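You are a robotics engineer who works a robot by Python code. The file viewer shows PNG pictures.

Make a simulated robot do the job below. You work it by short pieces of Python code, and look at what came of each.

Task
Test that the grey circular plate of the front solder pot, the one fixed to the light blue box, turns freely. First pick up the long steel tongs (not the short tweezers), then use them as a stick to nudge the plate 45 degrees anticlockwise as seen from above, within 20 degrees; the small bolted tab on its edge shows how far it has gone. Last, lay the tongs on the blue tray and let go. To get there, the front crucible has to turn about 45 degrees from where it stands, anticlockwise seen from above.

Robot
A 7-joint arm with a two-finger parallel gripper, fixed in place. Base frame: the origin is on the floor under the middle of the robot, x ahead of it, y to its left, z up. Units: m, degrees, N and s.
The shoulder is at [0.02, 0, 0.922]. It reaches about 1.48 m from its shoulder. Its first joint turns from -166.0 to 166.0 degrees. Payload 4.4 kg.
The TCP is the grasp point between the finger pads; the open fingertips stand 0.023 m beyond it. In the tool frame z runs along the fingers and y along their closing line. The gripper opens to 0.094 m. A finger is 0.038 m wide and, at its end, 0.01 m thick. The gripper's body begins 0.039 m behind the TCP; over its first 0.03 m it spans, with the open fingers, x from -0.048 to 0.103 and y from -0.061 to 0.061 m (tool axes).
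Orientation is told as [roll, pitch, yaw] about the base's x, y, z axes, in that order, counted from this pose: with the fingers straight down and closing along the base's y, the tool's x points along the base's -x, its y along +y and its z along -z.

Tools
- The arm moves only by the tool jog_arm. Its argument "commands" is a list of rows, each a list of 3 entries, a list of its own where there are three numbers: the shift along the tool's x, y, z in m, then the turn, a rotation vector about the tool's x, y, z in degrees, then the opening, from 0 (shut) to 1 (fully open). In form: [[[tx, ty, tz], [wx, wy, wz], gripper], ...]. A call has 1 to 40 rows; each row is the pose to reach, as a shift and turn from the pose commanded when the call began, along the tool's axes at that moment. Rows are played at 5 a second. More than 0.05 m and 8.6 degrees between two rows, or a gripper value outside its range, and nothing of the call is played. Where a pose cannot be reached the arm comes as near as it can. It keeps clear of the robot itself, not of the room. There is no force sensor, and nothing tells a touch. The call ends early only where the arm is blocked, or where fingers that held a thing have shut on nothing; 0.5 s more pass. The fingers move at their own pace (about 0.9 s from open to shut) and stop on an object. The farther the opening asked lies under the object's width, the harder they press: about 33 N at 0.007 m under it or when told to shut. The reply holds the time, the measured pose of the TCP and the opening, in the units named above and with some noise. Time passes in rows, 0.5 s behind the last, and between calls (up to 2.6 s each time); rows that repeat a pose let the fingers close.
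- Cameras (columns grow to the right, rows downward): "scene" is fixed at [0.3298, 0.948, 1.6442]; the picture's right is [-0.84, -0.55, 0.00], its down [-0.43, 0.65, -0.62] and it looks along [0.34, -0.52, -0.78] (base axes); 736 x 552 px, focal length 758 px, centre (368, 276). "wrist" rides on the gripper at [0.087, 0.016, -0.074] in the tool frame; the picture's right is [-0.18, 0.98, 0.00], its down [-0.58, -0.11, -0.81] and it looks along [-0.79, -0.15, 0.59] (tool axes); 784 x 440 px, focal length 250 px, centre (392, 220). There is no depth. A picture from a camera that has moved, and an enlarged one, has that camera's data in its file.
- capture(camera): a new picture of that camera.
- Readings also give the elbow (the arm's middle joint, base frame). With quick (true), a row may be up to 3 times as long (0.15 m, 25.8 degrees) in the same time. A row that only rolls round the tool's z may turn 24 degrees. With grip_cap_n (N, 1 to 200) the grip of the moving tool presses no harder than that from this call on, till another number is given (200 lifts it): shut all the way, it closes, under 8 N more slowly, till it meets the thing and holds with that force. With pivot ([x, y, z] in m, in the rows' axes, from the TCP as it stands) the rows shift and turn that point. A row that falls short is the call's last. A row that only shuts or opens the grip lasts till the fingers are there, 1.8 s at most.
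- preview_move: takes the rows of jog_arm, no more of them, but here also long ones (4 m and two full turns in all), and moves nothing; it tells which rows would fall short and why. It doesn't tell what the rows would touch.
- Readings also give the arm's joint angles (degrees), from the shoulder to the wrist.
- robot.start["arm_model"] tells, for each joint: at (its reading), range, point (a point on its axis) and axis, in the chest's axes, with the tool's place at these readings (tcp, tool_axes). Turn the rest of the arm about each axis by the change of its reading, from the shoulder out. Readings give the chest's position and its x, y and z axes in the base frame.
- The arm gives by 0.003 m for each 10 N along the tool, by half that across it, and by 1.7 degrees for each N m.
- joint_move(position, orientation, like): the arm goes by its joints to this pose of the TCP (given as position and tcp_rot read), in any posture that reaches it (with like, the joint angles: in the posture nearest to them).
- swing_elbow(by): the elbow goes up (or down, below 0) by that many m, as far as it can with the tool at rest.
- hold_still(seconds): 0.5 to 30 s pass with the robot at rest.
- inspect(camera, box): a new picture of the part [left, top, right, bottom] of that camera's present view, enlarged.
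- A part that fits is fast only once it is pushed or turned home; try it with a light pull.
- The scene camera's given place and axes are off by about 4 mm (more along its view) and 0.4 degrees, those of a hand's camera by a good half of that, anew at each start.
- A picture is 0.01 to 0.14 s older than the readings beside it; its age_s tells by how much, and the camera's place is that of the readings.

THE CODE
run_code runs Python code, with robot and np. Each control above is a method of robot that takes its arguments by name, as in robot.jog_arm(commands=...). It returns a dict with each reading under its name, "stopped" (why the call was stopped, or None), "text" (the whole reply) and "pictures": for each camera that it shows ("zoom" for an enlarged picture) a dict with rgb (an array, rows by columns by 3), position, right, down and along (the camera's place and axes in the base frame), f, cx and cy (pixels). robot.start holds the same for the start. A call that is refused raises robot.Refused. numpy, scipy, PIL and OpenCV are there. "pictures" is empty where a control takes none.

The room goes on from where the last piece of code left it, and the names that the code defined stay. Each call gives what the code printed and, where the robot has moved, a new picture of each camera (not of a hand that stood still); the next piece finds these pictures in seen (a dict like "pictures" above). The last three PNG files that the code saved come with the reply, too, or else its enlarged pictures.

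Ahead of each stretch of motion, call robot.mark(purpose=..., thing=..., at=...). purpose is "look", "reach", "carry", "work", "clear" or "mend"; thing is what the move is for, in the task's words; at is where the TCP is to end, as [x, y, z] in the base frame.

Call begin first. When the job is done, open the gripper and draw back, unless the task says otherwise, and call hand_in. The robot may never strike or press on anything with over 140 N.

Request:
begin()

```text
The code runs in /workdir/runs/start0.
t: 0.0
position: [0.6878, -0.0894, 1.2385]
tcp_rot: [0.1, 0.0, 0.0]
width: 0.0941
joint angles: [7.6, -4.3, 12.6, 102.1, 0.0, 69.6, -7.6]
elbow: [0.0907, -0.0099, 1.5892]
chest position: [0.0008, 0.0005, 0.922]
chest axes: [[1.0, 0.0, 0.0], [0.0, 1.0, 0.0], [0.0, 0.0, 1.0]]
at 0 s; pictures: scene, wrist
```

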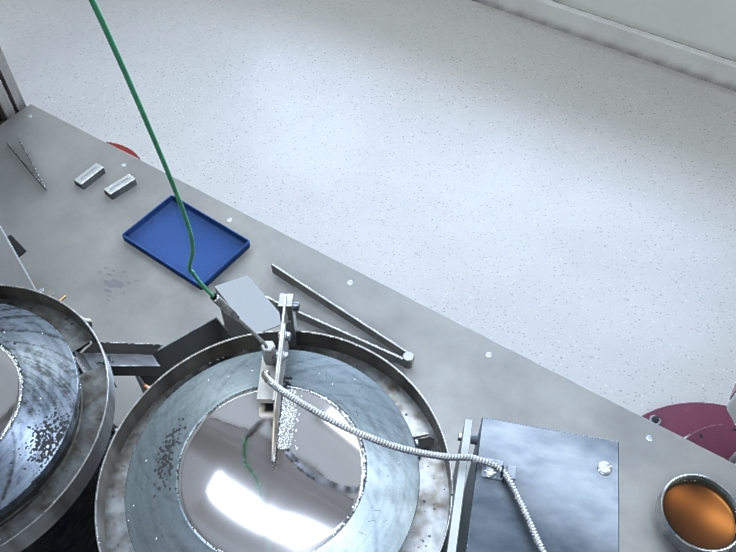

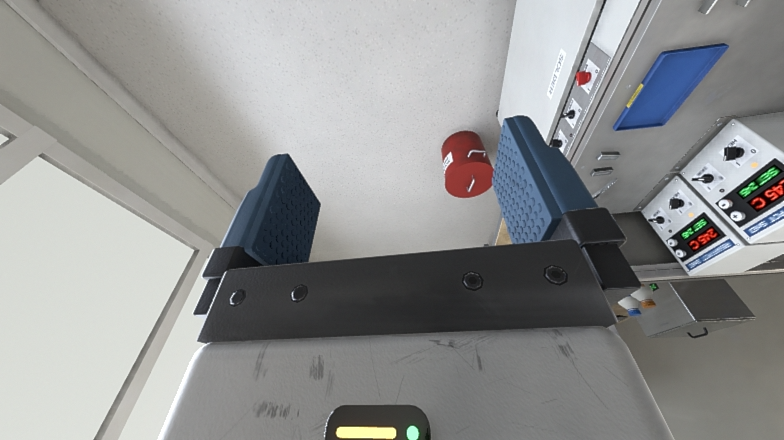

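```python
print({k:v for k,v in robot.start.items() if k!='pictures'})
for c,p in robot.start['pictures'].items():
    print(c,{k:v for k,v in p.items() if k!='rgb'})
from PIL import Image
def save(p,name,scale=1):
    im=Image.fromarray(np.asarray(p['rgb']).astype(np.uint8))
    if scale!=1: im=im.resize((int(im.width*scale),int(im.height*scale)),Image.LANCZOS)
    im.save(name)
save(robot.start['pictures']['scene'],'s0.png',2)
z1=robot.inspect(camera='scene',box=[240,230,480,410]);print(z1['text'])
save(z1['pictures']['zoom'],'z1.png')
z2=robot.inspect(camera='scene',box=[360,380,540,515])
save(z2['pictures']['zoom'],'z2.png')
print({k:v for k,v in z1['pictures']['zoom'].items() if k!='rgb'},z1['pictures']['zoom']['rgb'].shape)
```

```text
{'stopped': None, 'text': 't: 0.0\nposition: [0.6878, -0.0894, 1.2385]\ntcp_rot: [0.1, 0.0, 0.0]\nwidth: 0.0941\njoint angles: [7.6, -4.3, 12.6, 102.1, 0.0, 69.6, -7.6]\nelbow: [0.0907, -0.0099, 1.5892]\nchest position: [0.0008, 0.0005, 0.922]\nchest axes: [[1.0, 0.0, 0.0], [0.0, 1.0, 0.0], [0.0, 0.0, 1.0]]', 't': 0.0, 'position': [0.6878, -0.0894, 1.2385], 'tcp_rot': [0.1, 0.0, 0.0], 'width': 0.0941, 'joint angles': [7.6, -4.3, 12.6, 102.1, 0.0, 69.6, -7.6], 'elbow': [0.0907, -0.0099, 1.5892], 'chest position': [0.0008, 0.0005, 0.922], 'chest axes': [[1.0, 0.0, 0.0], [0.0, 1.0, 0.0], [0.0, 0.0, 1.0]], 'arm_model': {'at': [7.63, -4.29, 12.58, 102.06, 0.0, 69.65, -7.63], 'range': [[-164.0, 164.0], [-84.0, 118.0], [-26.0, 95.0], [2.0, 147.0], [-164.0, 164.0], [-115.0, 115.0], [-172.0, 172.0]], 'point': [[0.02, 0.0, -0.2219], [0.02, 0.0, 0.0], [-0.0051, 0.0034, 0.3371], [0.0913, -0.0095, 0.6645], [0.2937, -0.0367, 0.6409], [0.688, -0.0895, 0.4933], [0.688, -0.0895, 0.4233]], 'axis': [[0.0, 0.0, -1.0], [0.1328, 0.9911, 0.0], [0.1328, 0.9911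, 0.0], [0.1328, 0.9911, 0.0], [0.9293, -0.1245, -0.3478], [0.1328, 0.9911, -0.0001], [0.0, -0.0001, -1.0]], 'slides': [False, False, False, False, False, False, False], 'tcp': [0.688, -0.0895, 0.3163], 'tool_axes': [[-1.0, -0.0001, 0.0], [-0.0001, 1.0, -0.0001], [0.0, -0.0001, -1.0]]}}
scene {'position': array([0.3298, 0.948 , 1.6442]), 'right': array([-0.8371, -0.547 ,  0.    ]), 'down': array([-0.428 ,  0.6549, -0.6228]), 'along': array([ 0.3407, -0.5213, -0.7824]), 'f': 758.3, 'cx': 368.0, 'cy': 276.0, 'age_s': 0.062}
wrist {'position': array([ 0.6008, -0.0732,  1.3123]), 'right': array([0.1826, 0.9832, 0.    ]), 'down': array([ 0.582 , -0.1081,  0.806 ]), 'along': array([ 0.7924, -0.1471, -0.5919]), 'f': 250.2, 'cx': 392.0, 'cy': 220.0, 'age_s': 0.04}
3.07 times; it has an f, cx and cy of its own
{'position': array([0.3298, 0.948 , 1.6442]), 'right': array([-0.8371, -0.547 ,  0.    ]), 'down': array([-0.428 ,  0.6549, -0.6228]), 'along': array([ 0.3407, -0.5213, -0.7824]), 'f': 2325.5, 'cx': 392.5, 'cy': 141.1, 'age_s': 0.062} (552, 736, 3)
at 0 s; pictures: s0.png, z1.png, z2.png
```

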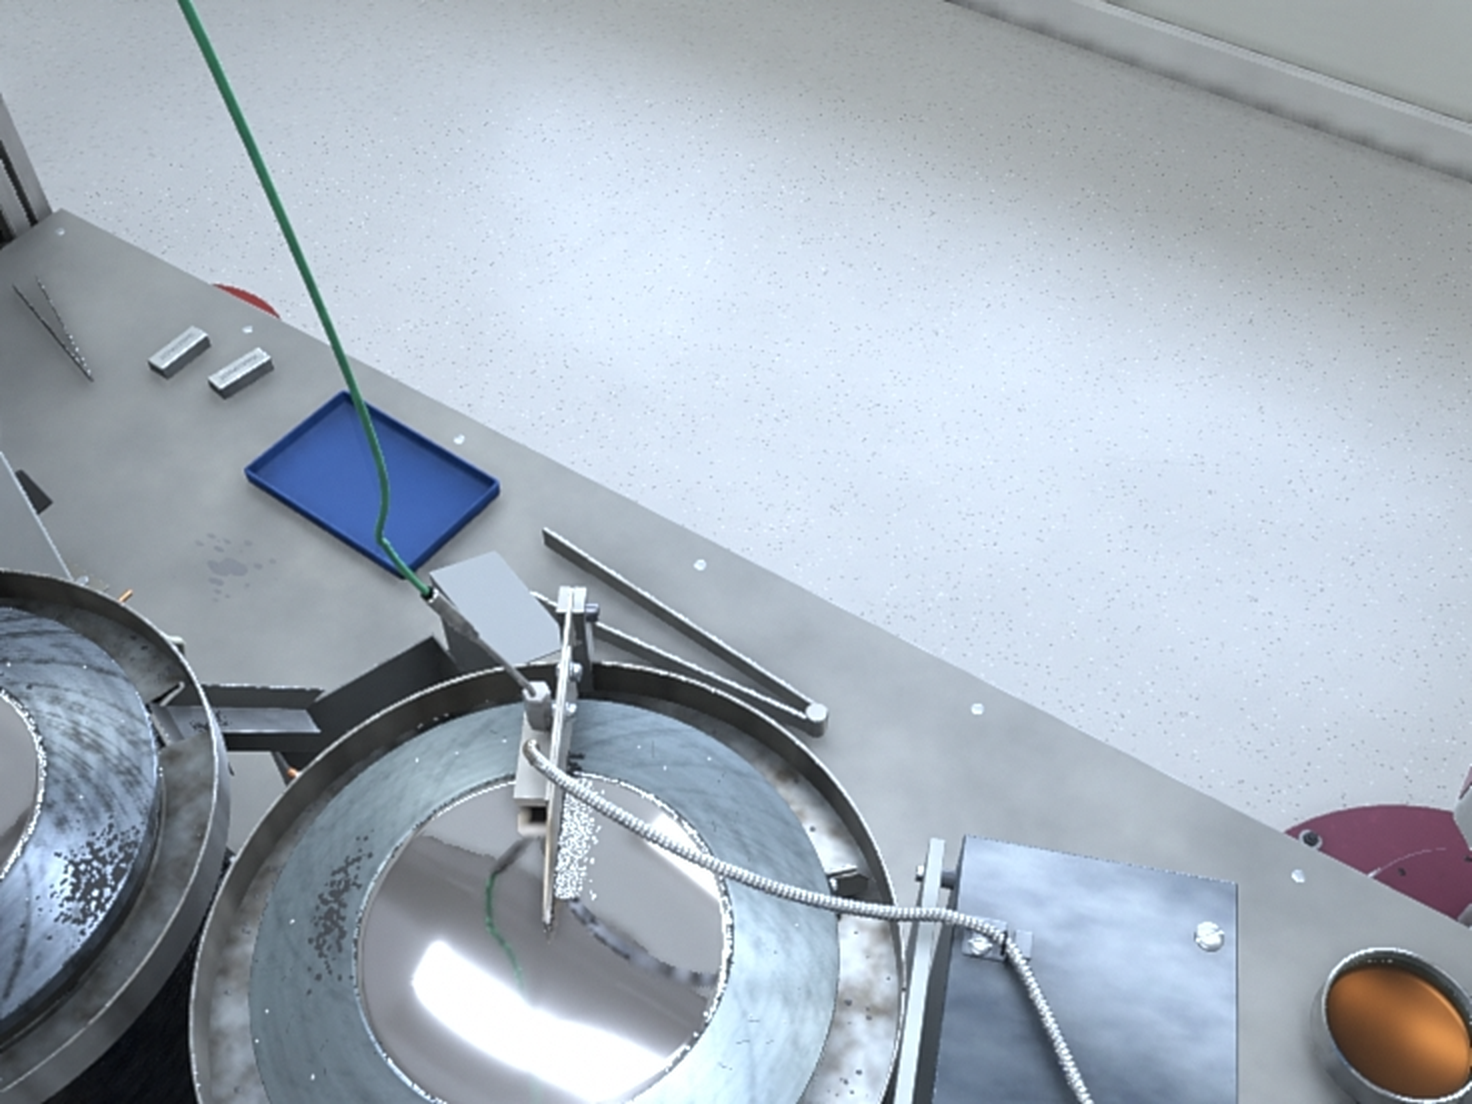

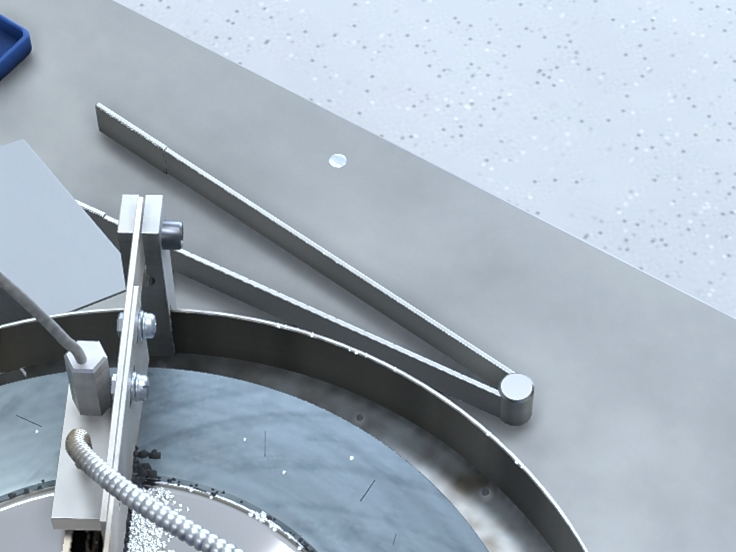

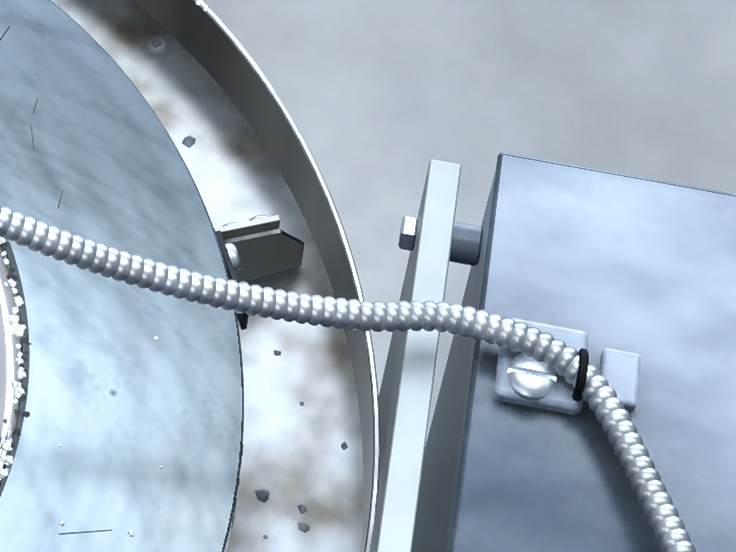

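```python
def zoom(cam,box,name=None,scale=1):
    p=robot.inspect(camera=cam,box=box)['pictures']['zoom']
    if name: save(p,name,scale)
    return p
zw=zoom('wrist',[560,0,784,200],'zw.png')
zs=zoom('scene',[50,130,270,295],'zs.png')
zt=zoom('scene',[380,400,470,468],'zt.png')
for p in (zw,zs,zt): print({k:v for k,v in p.items() if k!='rgb'},p['rgb'].shape)
```

```text
{'position': array([ 0.6008, -0.0732,  1.3123]), 'right': array([0.1826, 0.9832, 0.    ]), 'down': array([ 0.582 , -0.1081,  0.806 ]), 'along': array([ 0.7924, -0.1471, -0.5919]), 'f': 550.5, 'cx': -78.4, 'cy': 484.0, 'age_s': 0.04} (440, 784, 3)
{'position': array([0.3298, 0.948 , 1.6442]), 'right': array([-0.8371, -0.547 ,  0.    ]), 'down': array([-0.428 ,  0.6549, -0.6228]), 'along': array([ 0.3407, -0.5213, -0.7824]), 'f': 2536.9, 'cx': 1063.9, 'cy': 488.4, 'age_s': 0.062} (552, 736, 3)
{'position': array([0.3298, 0.948 , 1.6442]), 'right': array([-0.8371, -0.547 ,  0.    ]), 'down': array([-0.428 ,  0.6549, -0.6228]), 'along': array([ 0.3407, -0.5213, -0.7824]), 'f': 6155.6, 'cx': -94.7, 'cy': -1006.6, 'age_s': 0.062} (552, 736, 3)
at 0 s; pictures: zw.png, zs.png, zt.png
```

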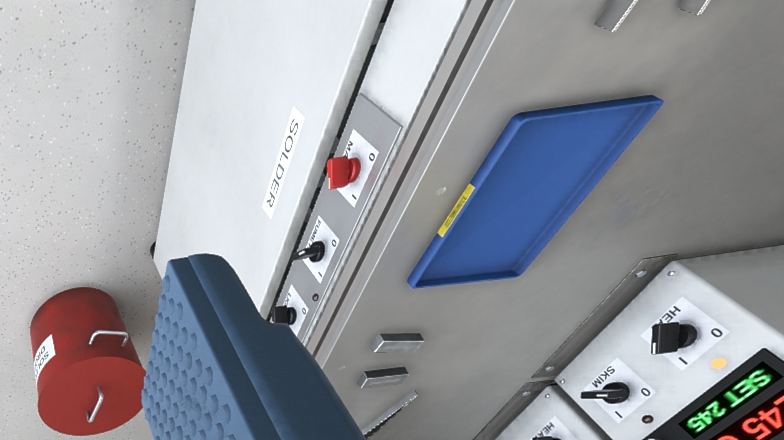

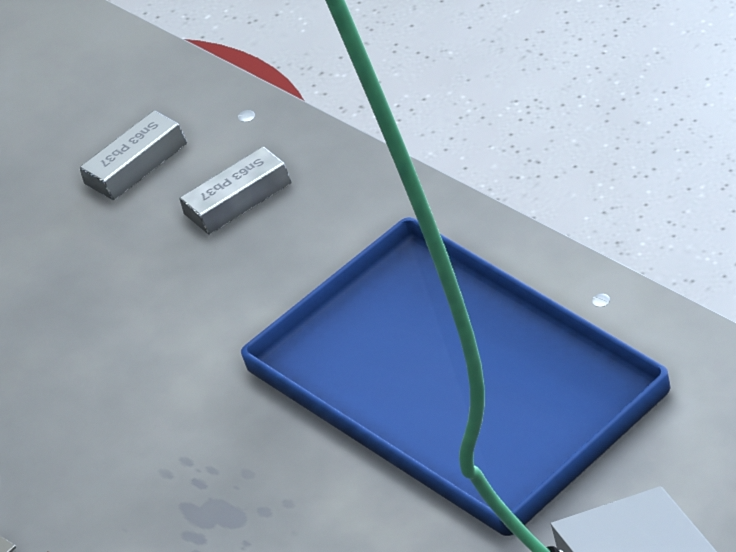

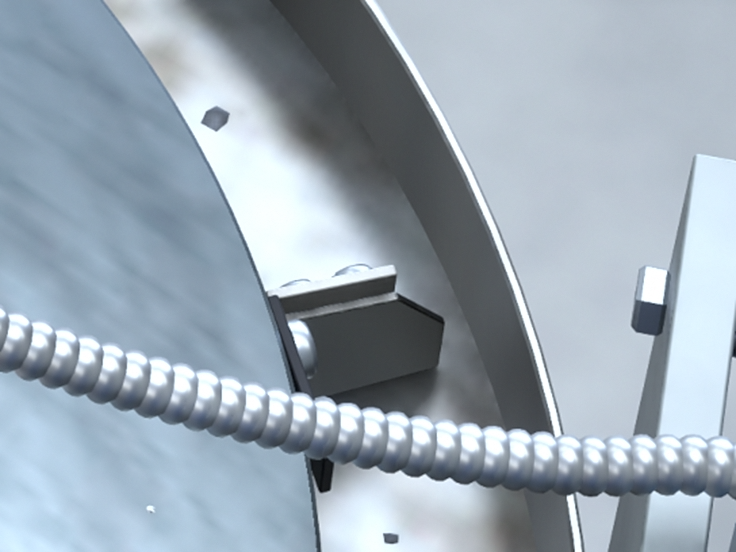

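```python
def ray(p,u,v):
    d=np.array(p['along'])+np.array(p['right'])*(u-p['cx'])/p['f']+np.array(p['down'])*(v-p['cy'])/p['f']
    return np.array(p['position'],float),d/np.linalg.norm(d)
def tri(*obs):
    A=np.zeros((3,3));b=np.zeros(3);R=[]
    for p,u,v in obs:
        o,d=ray(p,u,v);M=np.eye(3)-np.outer(d,d);A+=M;b+=M@o;R.append((o,M))
    x=np.linalg.solve(A,b)
    return x.round(4),[round(float(np.linalg.norm(M@(x-o))),4) for o,M in R]
def onz(p,u,v,z):
    o,d=ray(p,u,v);return (o+d*(z-o[2])/d[2]).round(4)
def proj(p,x):
    r=np.array(x)-p['position'];z=r@p['along']
    return np.array([p['cx']+p['f']*(r@p['right'])/z,p['cy']+p['f']*(r@p['down'])/z])
S0=robot.start['pictures']['scene'];W0=robot.start['pictures']['wrist']
Z1=z1['pictures']['zoom'];Z2=z2['pictures']['zoom']
print(tri((zs,409,219),(zw,412,286)))
print(tri((zs,667,371),(zw,519,115)))
print(tri((zs,244,351),(zw,521,275)))
print(tri((zs,508,518),(zw,661,99)))
print('screw',tri((zs,601,300),(zw,441,191)))
print('tong tip top',tri((Z1,98,104),(zw,612,31)))
print('tong tip bot',tri((Z1,99,130),(zw,595,24)))
```

```text
(array([1.0621, 0.4001, 0.77  ]), [0.0021, 0.0021])
(array([0.8955, 0.407 , 0.7674]), [0.0051, 0.0051])
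(array([1.0653, 0.5067, 0.7736]), [0.0018, 0.0018])
(array([0.8996, 0.5134, 0.7715]), [0.0033, 0.0033])
screw (array([0.9591, 0.3829, 0.7582]), [0.0024, 0.0024])
tong tip top (array([0.8354, 0.4294, 0.7771]), [0.003, 0.003])
tong tip bot (array([0.8362, 0.4306, 0.7577]), [0.0031, 0.0031])
at 0 s; pictures: none, as the robot has not moved
```

```python
for z in (0.775,):
    print('tipA',onz(Z1,98,104,z),'A2',onz(Z1,165,148,z),'A3',onz(Z1,512,372,z),'hinge',onz(Z1,517,386,z),'B1',onz(Z1,80,203,z),'B2',onz(Z1,106,214,z),'B3',onz(Z1,498,393,z))
    print('tipB w',onz(zw,699,14,z),'tipA w',onz(zw,612,31,z))
print('edge',onz(S0,32,105,0.757),onz(S0,736,460,0.757),onz(S0,368,277,.757))
print('hinge bottom',onz(Z1,516,409,0.757))
zp=zoom('scene',[80,270,470,552],'zp.png',2)
zq=zoom('scene',[430,380,660,552],'zq.png',1.5)
zr=zoom('scene',[190,260,330,365],'zr.png',1.5)
```

```text
tipA [0.8401 0.4276 0.775 ] A2 [0.7968 0.4317 0.775 ] A3 [0.5925 0.4493 0.775 ] hinge [0.5869 0.4543 0.775 ] B1 [0.8104 0.4798 0.775 ] B2 [0.7963 0.4783 0.775 ] B3 [0.592 0.462 0.775]
tipB w [0.8331 0.4866 0.775 ] tipA w [0.833  0.4298 0.775 ]
edge [1.4467 0.3584 0.757 ] [0.1688 0.3513 0.757 ] [0.7151 0.3585 0.757 ]
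hinge bottom [0.5863 0.4547 0.757 ]
at 0 s; pictures: zp.png, zq.png, zr.png
```

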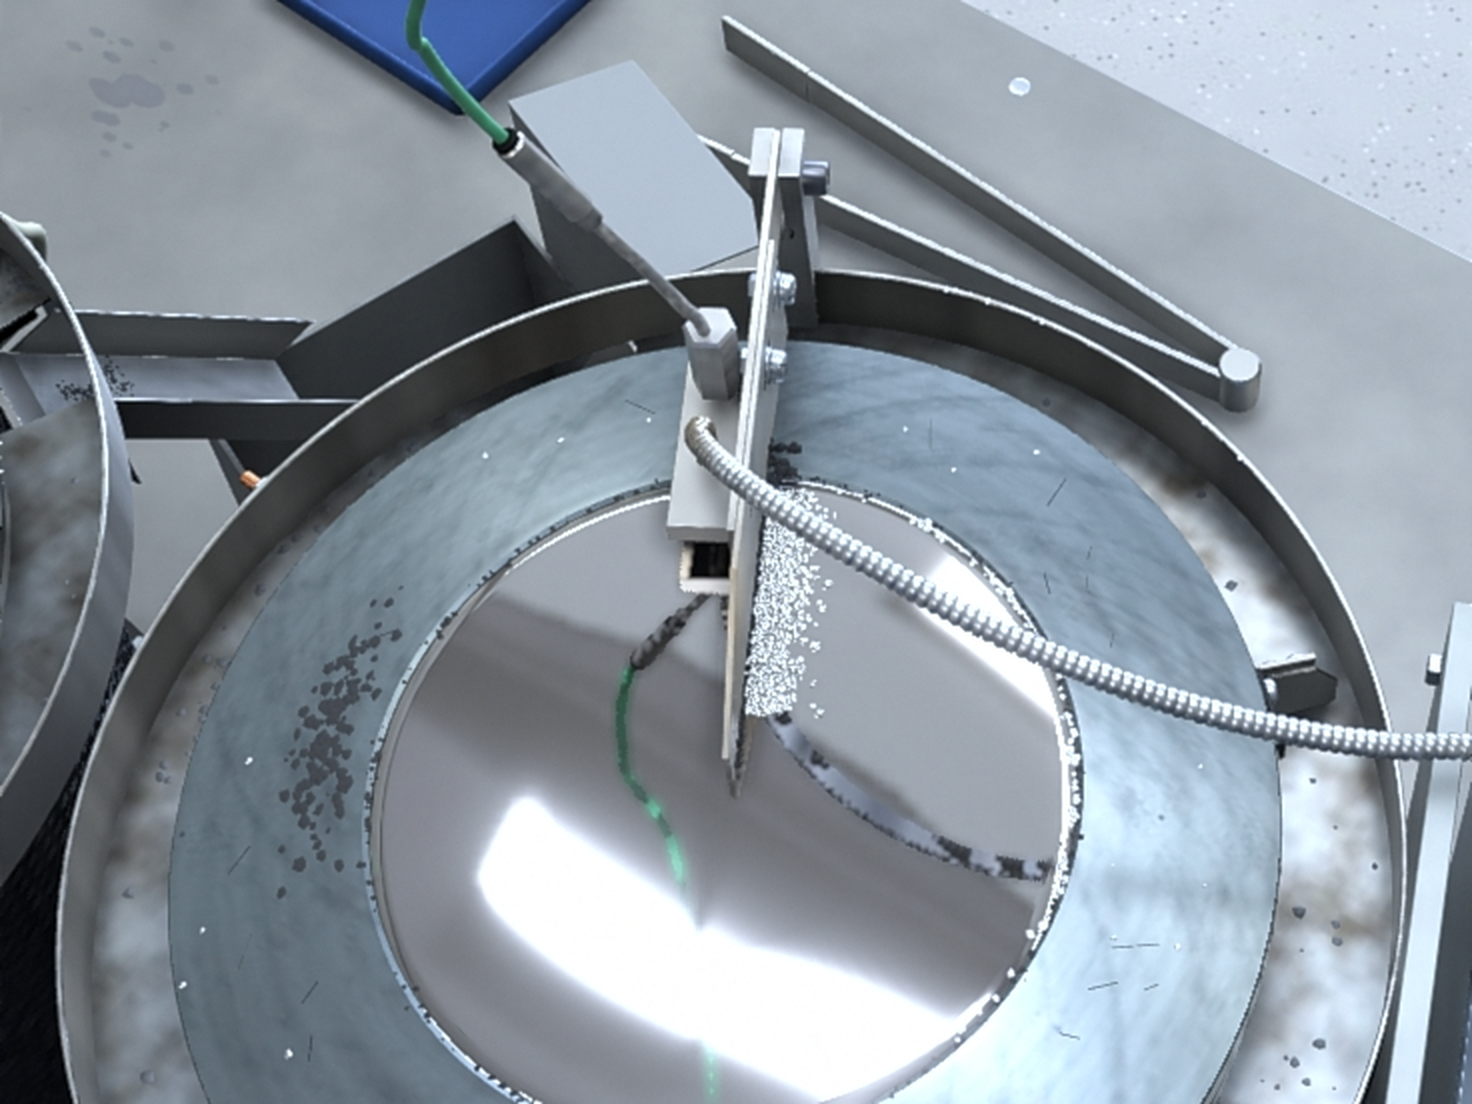

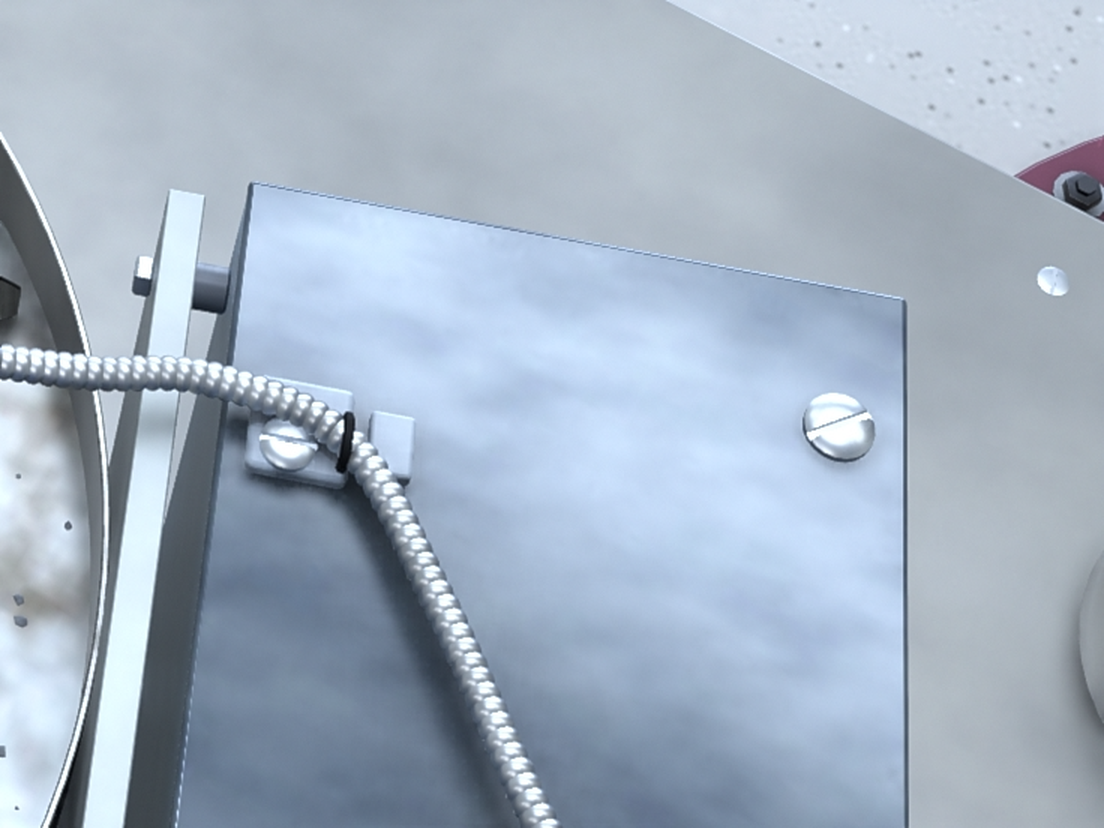

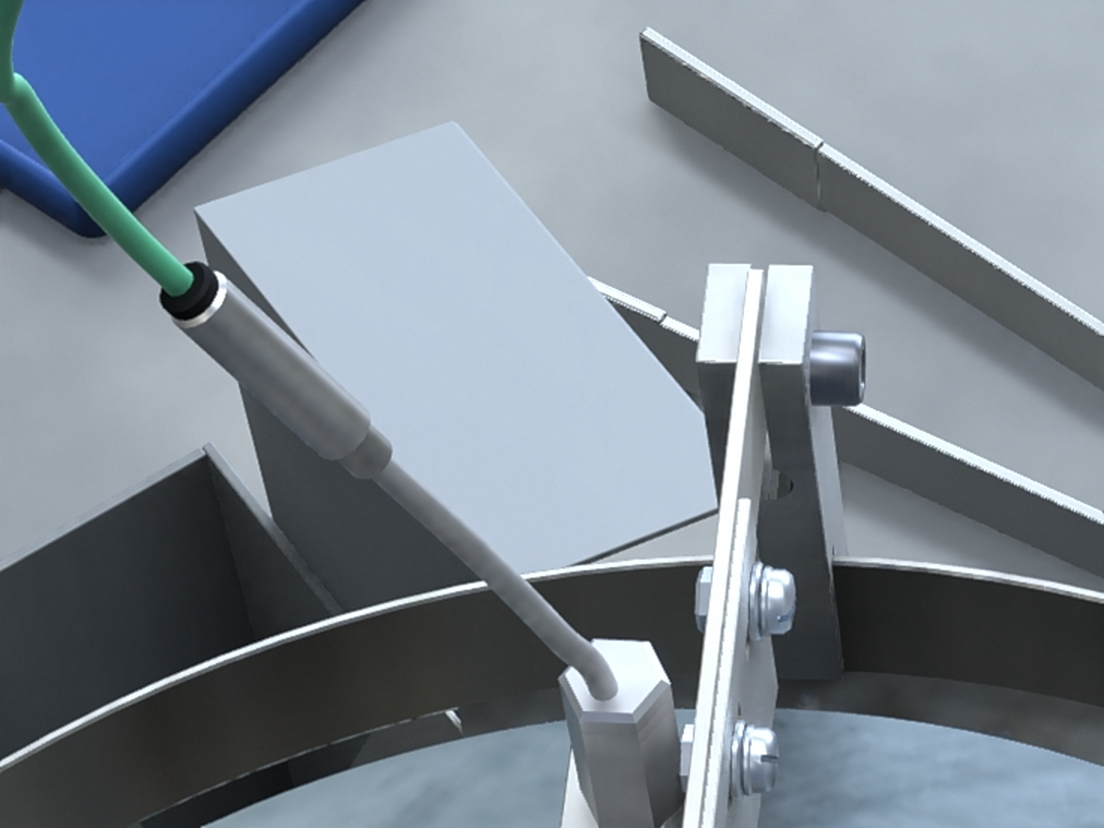

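```python
from scipy.optimize import least_squares
ring=[(58,960),(66,850),(100,725),(160,605),(260,485),(360,402),(470,338),(600,290),(700,272),(850,272),(950,290),(1040,321),(1150,382),(1240,457),(1310,550),(1365,660),(1395,770),(1405,880),(1393,1000)]
plate=[(169,900),(178,800),(215,690),(290,565),(400,457),(520,388),(640,350),(850,344),(950,367),(1050,412),(1150,492),(1215,577),(1255,668),(1281,800),(1275,920),(1245,1030),(180,1020)]
inner=[(365,850),(385,715),(440,620),(520,548),(620,495),(850,492),(940,530),(1010,595),(1070,700),(1082,800),(1060,910),(1010,1000),(400,1000)]
def fitc(P):
    P=np.array(P)[:,:2]
    r=least_squares(lambda c:np.linalg.norm(P-c[:2],axis=1)-c[2],[*P.mean(0),0.1])
    return r.x.round(4),np.abs(r.fun).max().round(4)
for z in (0.9,0.95,0.99,1.0,1.01,1.05):
    print(z,[fitc([onz(zp,u/2,v/2,z) for u,v in L]) for L in (ring,plate,inner)])
for uv in [(30,116),(124,165),(230,220),(350,282),(489,354),(649,438)]: print(onz(S0,*uv,0.757))
a=zoom('wrist',[590,220,784,440],'a.png',1.5)
b=zoom('scene',[0,270,180,440],'b.png',1.5)
c=zoom('scene',[330,330,460,430],'c.png',1.5)
```

```text
0.9 [(array([0.5892, 0.7272, 0.1826]), np.float64(0.0014)), (array([0.5937, 0.7241, 0.1524]), np.float64(0.0011)), (array([0.5976, 0.7223, 0.0993]), np.float64(0.0016))]
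0.95 [(array([0.5718, 0.742 , 0.1704]), np.float64(0.0013)), (array([0.576 , 0.7391, 0.1421]), np.float64(0.001)), (array([0.5796, 0.7374, 0.0926]), np.float64(0.0015))]
0.99 [(array([0.5578, 0.7539, 0.1606]), np.float64(0.0012)), (array([0.5618, 0.7512, 0.1339]), np.float64(0.001)), (array([0.5652, 0.7496, 0.0873]), np.float64(0.0014))]
1.0 [(array([0.5544, 0.7568, 0.1581]), np.float64(0.0012)), (array([0.5583, 0.7542, 0.1319]), np.float64(0.0009)), (array([0.5616, 0.7526, 0.086 ]), np.float64(0.0013))]
1.01 [(array([0.5509, 0.7598, 0.1556]), np.float64(0.0012)), (array([0.5547, 0.7572, 0.1298]), np.float64(0.0009)), (array([0.558 , 0.7556, 0.0846]), np.float64(0.0013))]
1.05 [(array([0.5369, 0.7717, 0.1458]), np.float64(0.0011)), (array([0.5405, 0.7692, 0.1217]), np.float64(0.0009)), (array([0.5436, 0.7678, 0.0793]), np.float64(0.0013))]
[1.4257 0.3815 0.757 ]
[1.1932 0.3818 0.757 ]
[0.9619 0.3816 0.757 ]
[0.7323 0.381  0.757 ]
[0.5008 0.3807 0.757 ]
[0.2707 0.3819 0.757 ]
at 0 s; pictures: a.png, b.png, c.png
```

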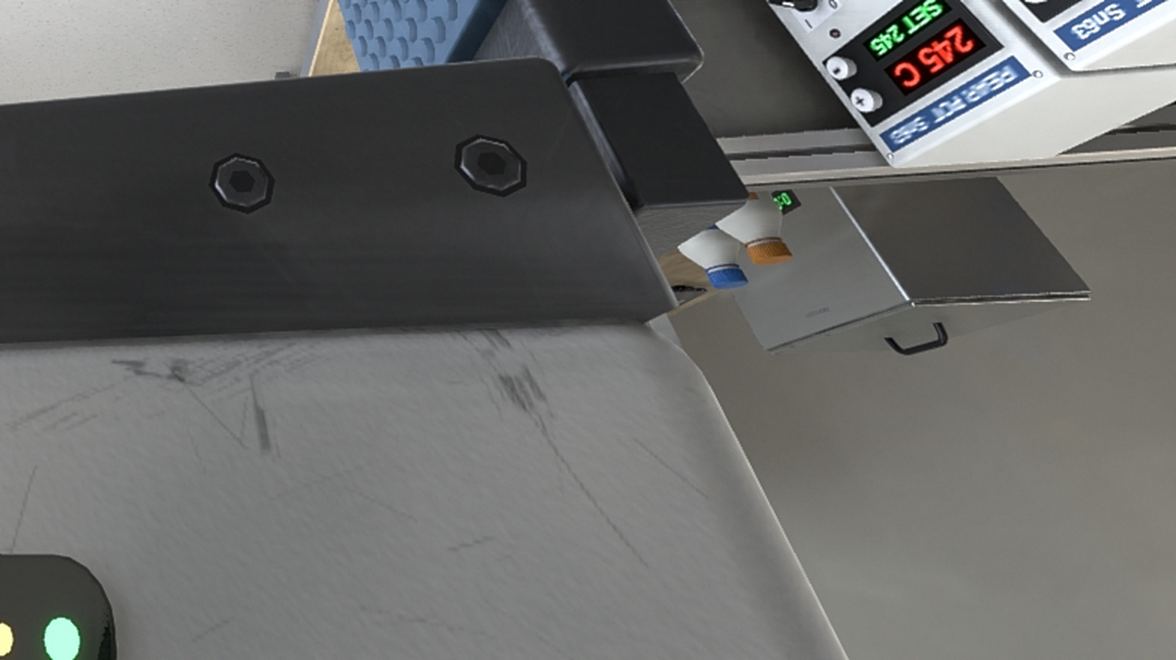

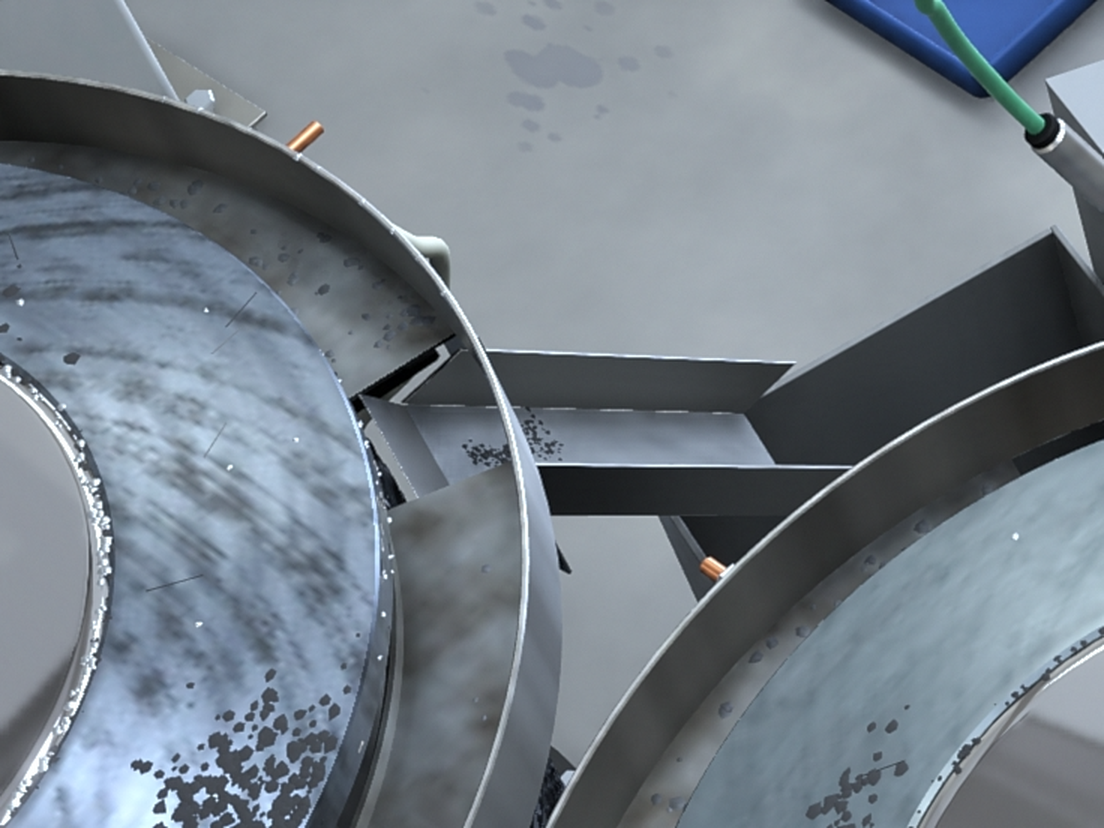

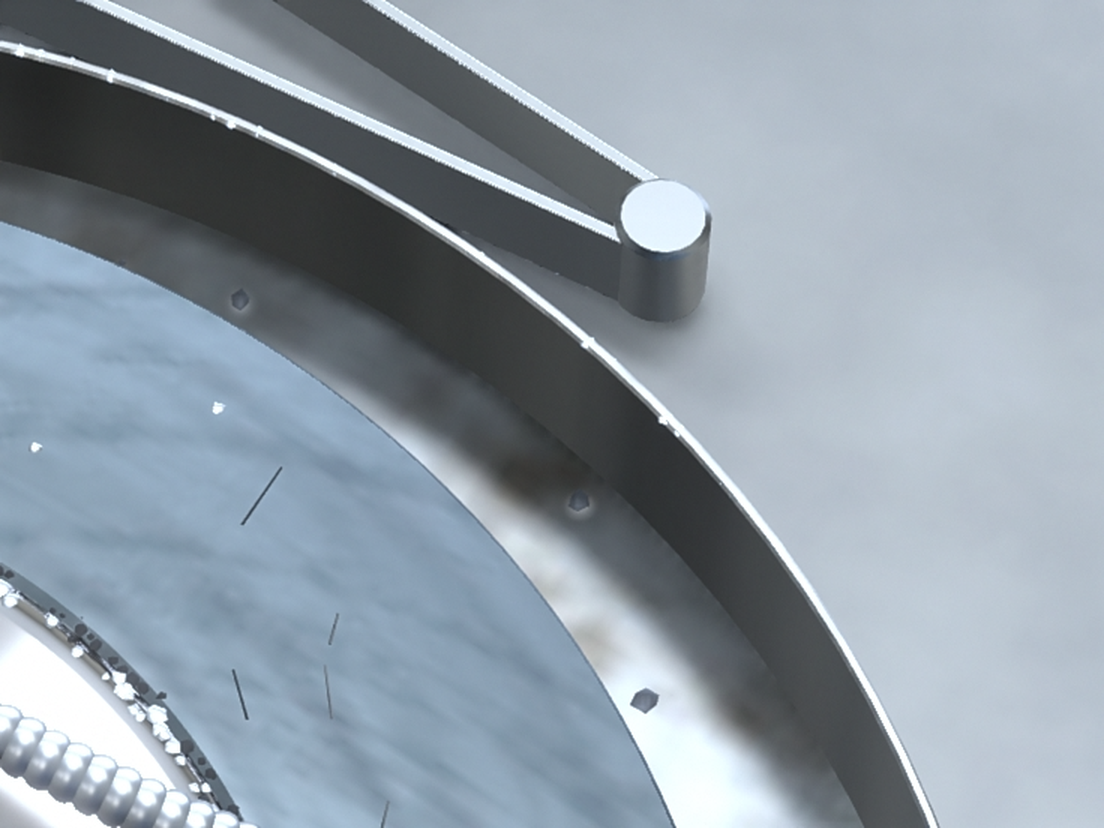

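```python
fa=zoom('wrist',[200,130,380,280],'fa.png',1.5)
fb=zoom('wrist',[460,100,640,250],'fb.png',1.5)
from scipy.spatial.transform import Rotation as Rot, Slerp
R0=np.diag([-1.,1,-1])
def Rof(rpy): return Rot.from_euler('xyz',rpy,degrees=True).as_matrix()@R0
def rpyof(R): return Rot.from_matrix(R@R0.T).as_euler('xyz',degrees=True)
P0=np.array(robot.start['position'])
for sy,p in ((-1,fa),(1,fb)):
    for x,z in ((0.019,0.023),(-0.019,0.023),(0,0),(0.019,-0.02),(-0.019,-0.02)):
        print(sy,x,z,proj(p,P0+R0@np.array([x,sy*0.047,z]))*1.5)
```

```text
-1 0.019 0.023 [582.46951163 107.13678105]
-1 -0.019 0.023 [724.04221391 326.57410287]
-1 0 0 [619.16956956 377.78868516]
-1 0.019 -0.02 [460.77955694 431.27756581]
-1 -0.019 -0.02 [660.42935008 617.34929231]
1 0.019 0.023 [333.50272415  96.79616675]
1 -0.019 0.023 [292.31355863 369.76020398]
1 0 0 [362.95741582 403.9698643 ]
1 0.019 -0.02 [471.65982392 431.51882553]
1 -0.019 -0.02 [383.67785686 676.34918122]
at 0 s; pictures: fa.png, fb.png
```

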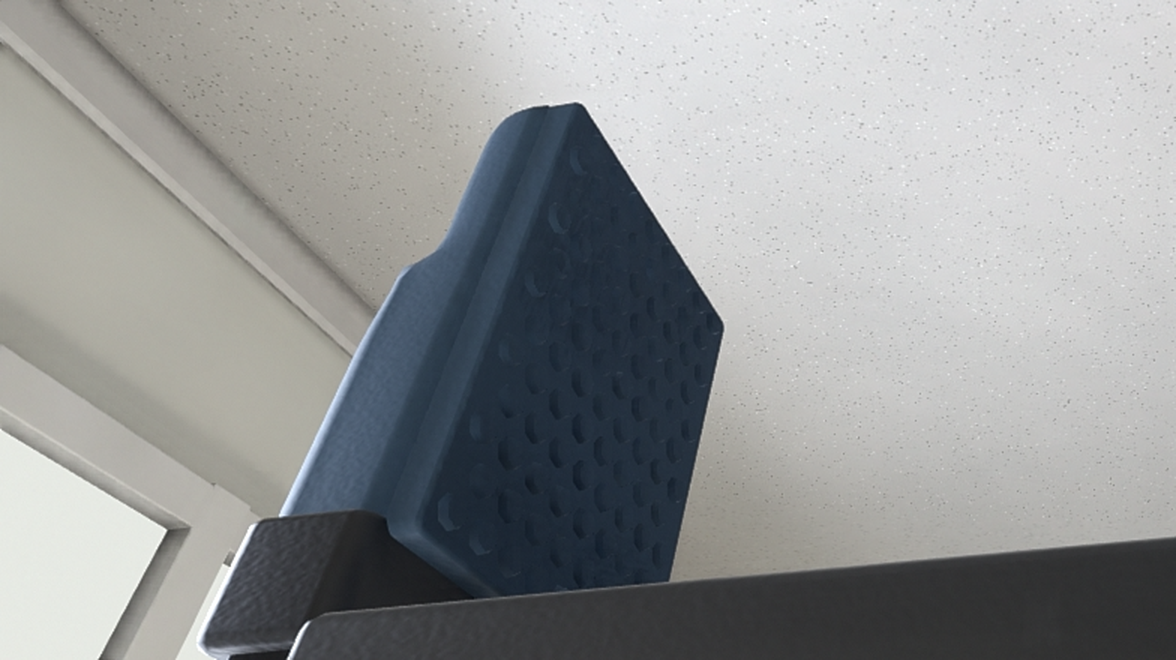

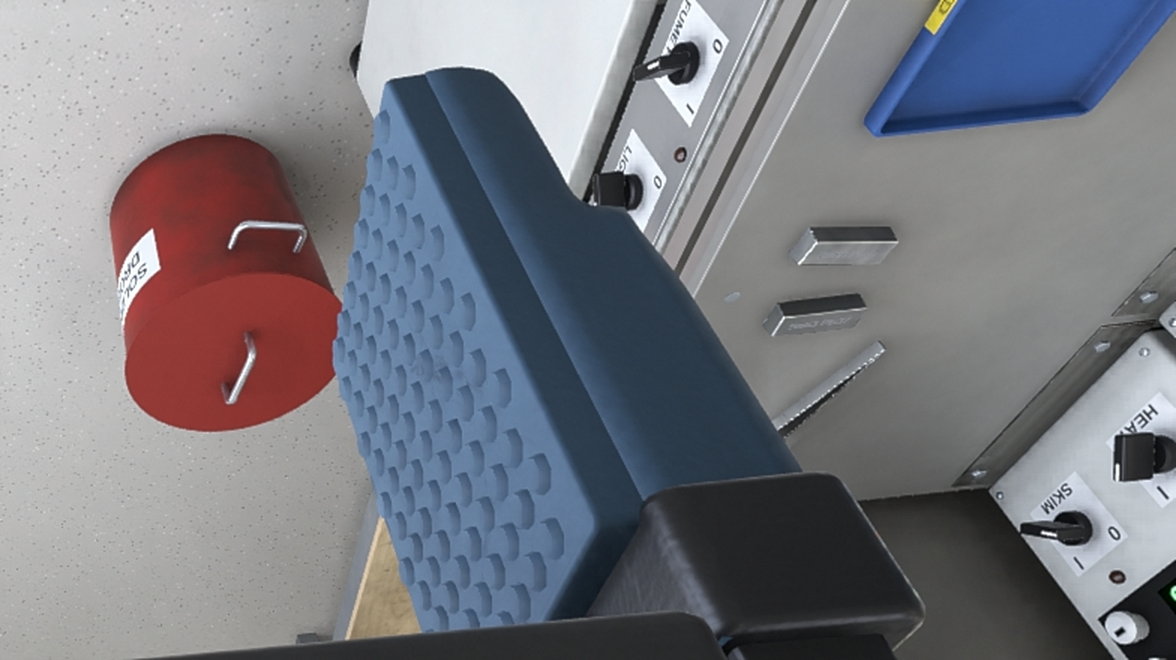

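```python
from scipy.interpolate import CubicSpline
from scipy.spatial.transform import RotationSpline
CMD={'p':np.array([0.688,-0.0895,1.2383]),'R':Rof([0,0,0]),'g':1.0}
def rows_of(poses):
    p0,Rc=CMD['p'],CMD['R']
    return [[(Rc.T@(np.array(p)-p0)).tolist(),Rot.from_matrix(Rc.T@R).as_rotvec(degrees=True).tolist(),float(g)] for p,R,g in poses]
def resample(dense,step=0.04,ang=7.0,ease=True,nmin=2):
    P=np.array([d[0] for d in dense]);Rs=Rot.from_matrix([d[1] for d in dense]);G=np.array([d[2] for d in dense])
    c=np.maximum(np.linalg.norm(np.diff(P,axis=0),axis=1)/step,np.degrees((Rs[:-1].inv()*Rs[1:]).magnitude())/ang)+1e-9
    s=np.r_[0,np.cumsum(c)]
    n=max(nmin,int(np.ceil(s[-1])))
    while True:
        k=np.arange(n)
        w=np.minimum(1,np.minimum((k+1)/3,(n-k)/3)) if ease else np.ones(n)
        if s[-1]*w.max()/w.sum()<=1: break
        n+=1
    t=np.minimum(np.cumsum(w)/w.sum()*s[-1],s[-1])
    Rr=Slerp(s,Rs)(t).as_matrix()
    return [(np.array([np.interp(ti,s,P[:,i]) for i in range(3)]),Ri,np.interp(ti,s,G)) for ti,Ri in zip(t,Rr)]
def bez(ctrl,R1=None,g1=None,n=200,rspan=(0,1)):
    from math import comb
    C=np.array([CMD['p'],*ctrl],float);m=len(C)-1
    R1=CMD['R'] if R1 is None else R1; g1=CMD['g'] if g1 is None else g1
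    sl=Slerp([0,1],Rot.from_matrix([CMD['R'],R1]));out=[]
    for t in np.linspace(0,1,n):
        p=sum(comb(m,i)*t**i*(1-t)**(m-i)*C[i] for i in range(m+1))
        u=np.clip((t-rspan[0])/(rspan[1]-rspan[0]),0,1)
        out.append((p,sl(u).as_matrix(),CMD['g']+(g1-CMD['g'])*t))
    return out
def play(poses,**kw):
    r=robot.jog_arm(commands=rows_of(poses),**kw)
    CMD.update(p=np.array(poses[-1][0]),R=poses[-1][1],g=poses[-1][2])
    print(r['text']);print('stopped',r['stopped'],'cmd',CMD['p'].round(4),rpyof(CMD['R']).round(1))
    return r
poses=resample(bez([[0.64,0.28,1.22],[0.63,0.40,1.09]],g1=0.8),step=0.045)
print(len(poses),robot.preview_move(commands=rows_of(poses))['text'])
robot.mark(purpose='reach',thing='long steel tongs',at=[0.66,0.455,0.783])
r=play(poses)
```

```text
14 every row is in reach
t: 3.2
position: [0.6287, 0.4015, 1.0926]
tcp_rot: [-0.4, 0.0, -0.2]
width: 0.0761
joint angles: [-33.4, 1.9, 18.8, 101.5, -0.3, 58.1, 33.8]
elbow: [0.1667, 0.098, 1.5549]
joints allow a turn about the tool's z of: [140.0, -200.0]
chest position: [0.0008, 0.0005, 0.922]
chest axes: [[1.0, 0.0, 0.0], [0.0, 1.0, 0.0], [0.0, 0.0, 1.0]]
stopped None cmd [0.63 0.4  1.09] [0. 0. 0.]
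at 3 s; pictures: scene, wrist
```

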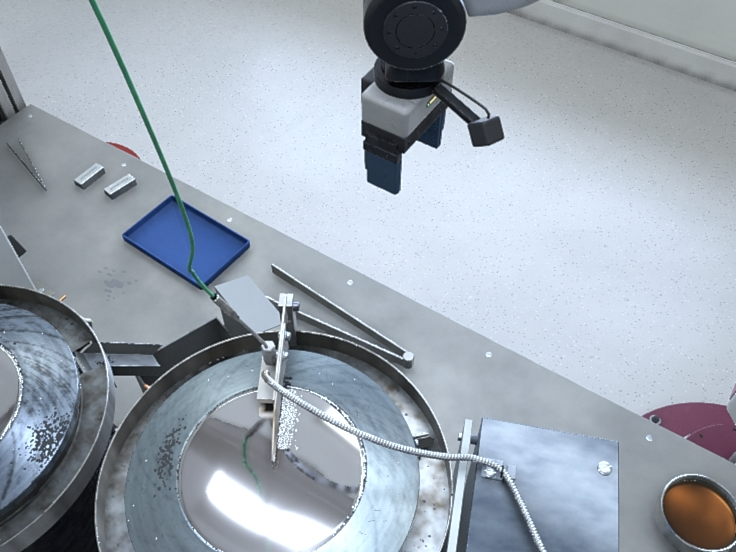

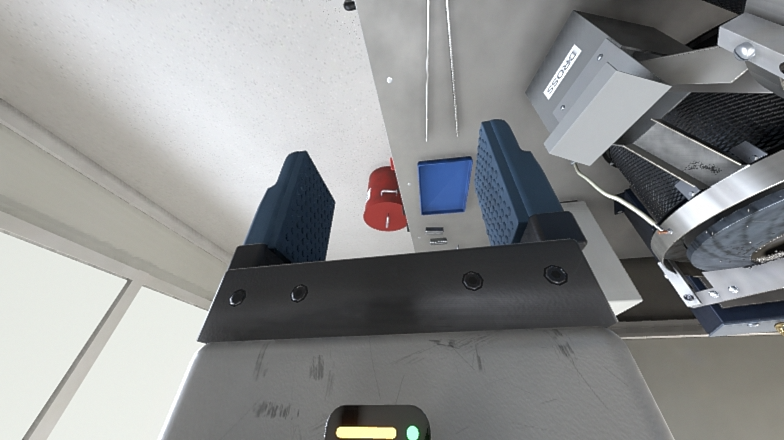

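```python
W1=seen['wrist'];S1=seen['scene']
w1a=zoom('wrist',[520,0,784,180],'w1a.png',1.5)
w1b=zoom('wrist',[340,0,540,250],'w1b.png',1.5)
w1c=zoom('wrist',[390,110,490,220],'w1c.png',1.5)
for p in (r['pictures'].get('wrist',W1),W1,w1a,w1b,w1c): print({k:v for k,v in p.items() if k!='rgb'})
```

```text
{'position': array([0.5425, 0.417 , 1.1656]), 'right': array([ 0.1872,  0.9823, -0.0048]), 'down': array([ 0.5818, -0.1069,  0.8063]), 'along': array([ 0.7914, -0.1537, -0.5915]), 'f': 250.2, 'cx': 392.0, 'cy': 220.0, 'age_s': 0.021}
{'position': array([0.5425, 0.417 , 1.1656]), 'right': array([ 0.1872,  0.9823, -0.0048]), 'down': array([ 0.5818, -0.1069,  0.8063]), 'along': array([ 0.7914, -0.1537, -0.5915]), 'f': 250.2, 'cx': 392.0, 'cy': 220.0, 'age_s': 0.021}
{'position': array([0.5425, 0.417 , 1.1656]), 'right': array([ 0.1872,  0.9823, -0.0048]), 'down': array([ 0.5818, -0.1069,  0.8063]), 'along': array([ 0.7914, -0.1537, -0.5915]), 'f': 611.6, 'cx': -174.2, 'cy': 537.8, 'age_s': 0.021}
{'position': array([0.5425, 0.417 , 1.1656]), 'right': array([ 0.1872,  0.9823, -0.0048]), 'down': array([ 0.5818, -0.1069,  0.8063]), 'along': array([ 0.7914, -0.1537, -0.5915]), 'f': 440.4, 'cx': 307.5, 'cy': 387.2, 'age_s': 0.021}
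{'position': array([0.5425, 0.417 , 1.1656]), 'right': array([ 0.1872,  0.9823, -0.0048]), 'down': array([ 0.5818, -0.1069,  0.8063]), 'along': array([ 0.7914, -0.1537, -0.5915]), 'f': 1000.8, 'cx': 200.0, 'cy': 440.0, 'age_s': 0.021}
at 3 s; pictures: w1a.png, w1b.png, w1c.png
```

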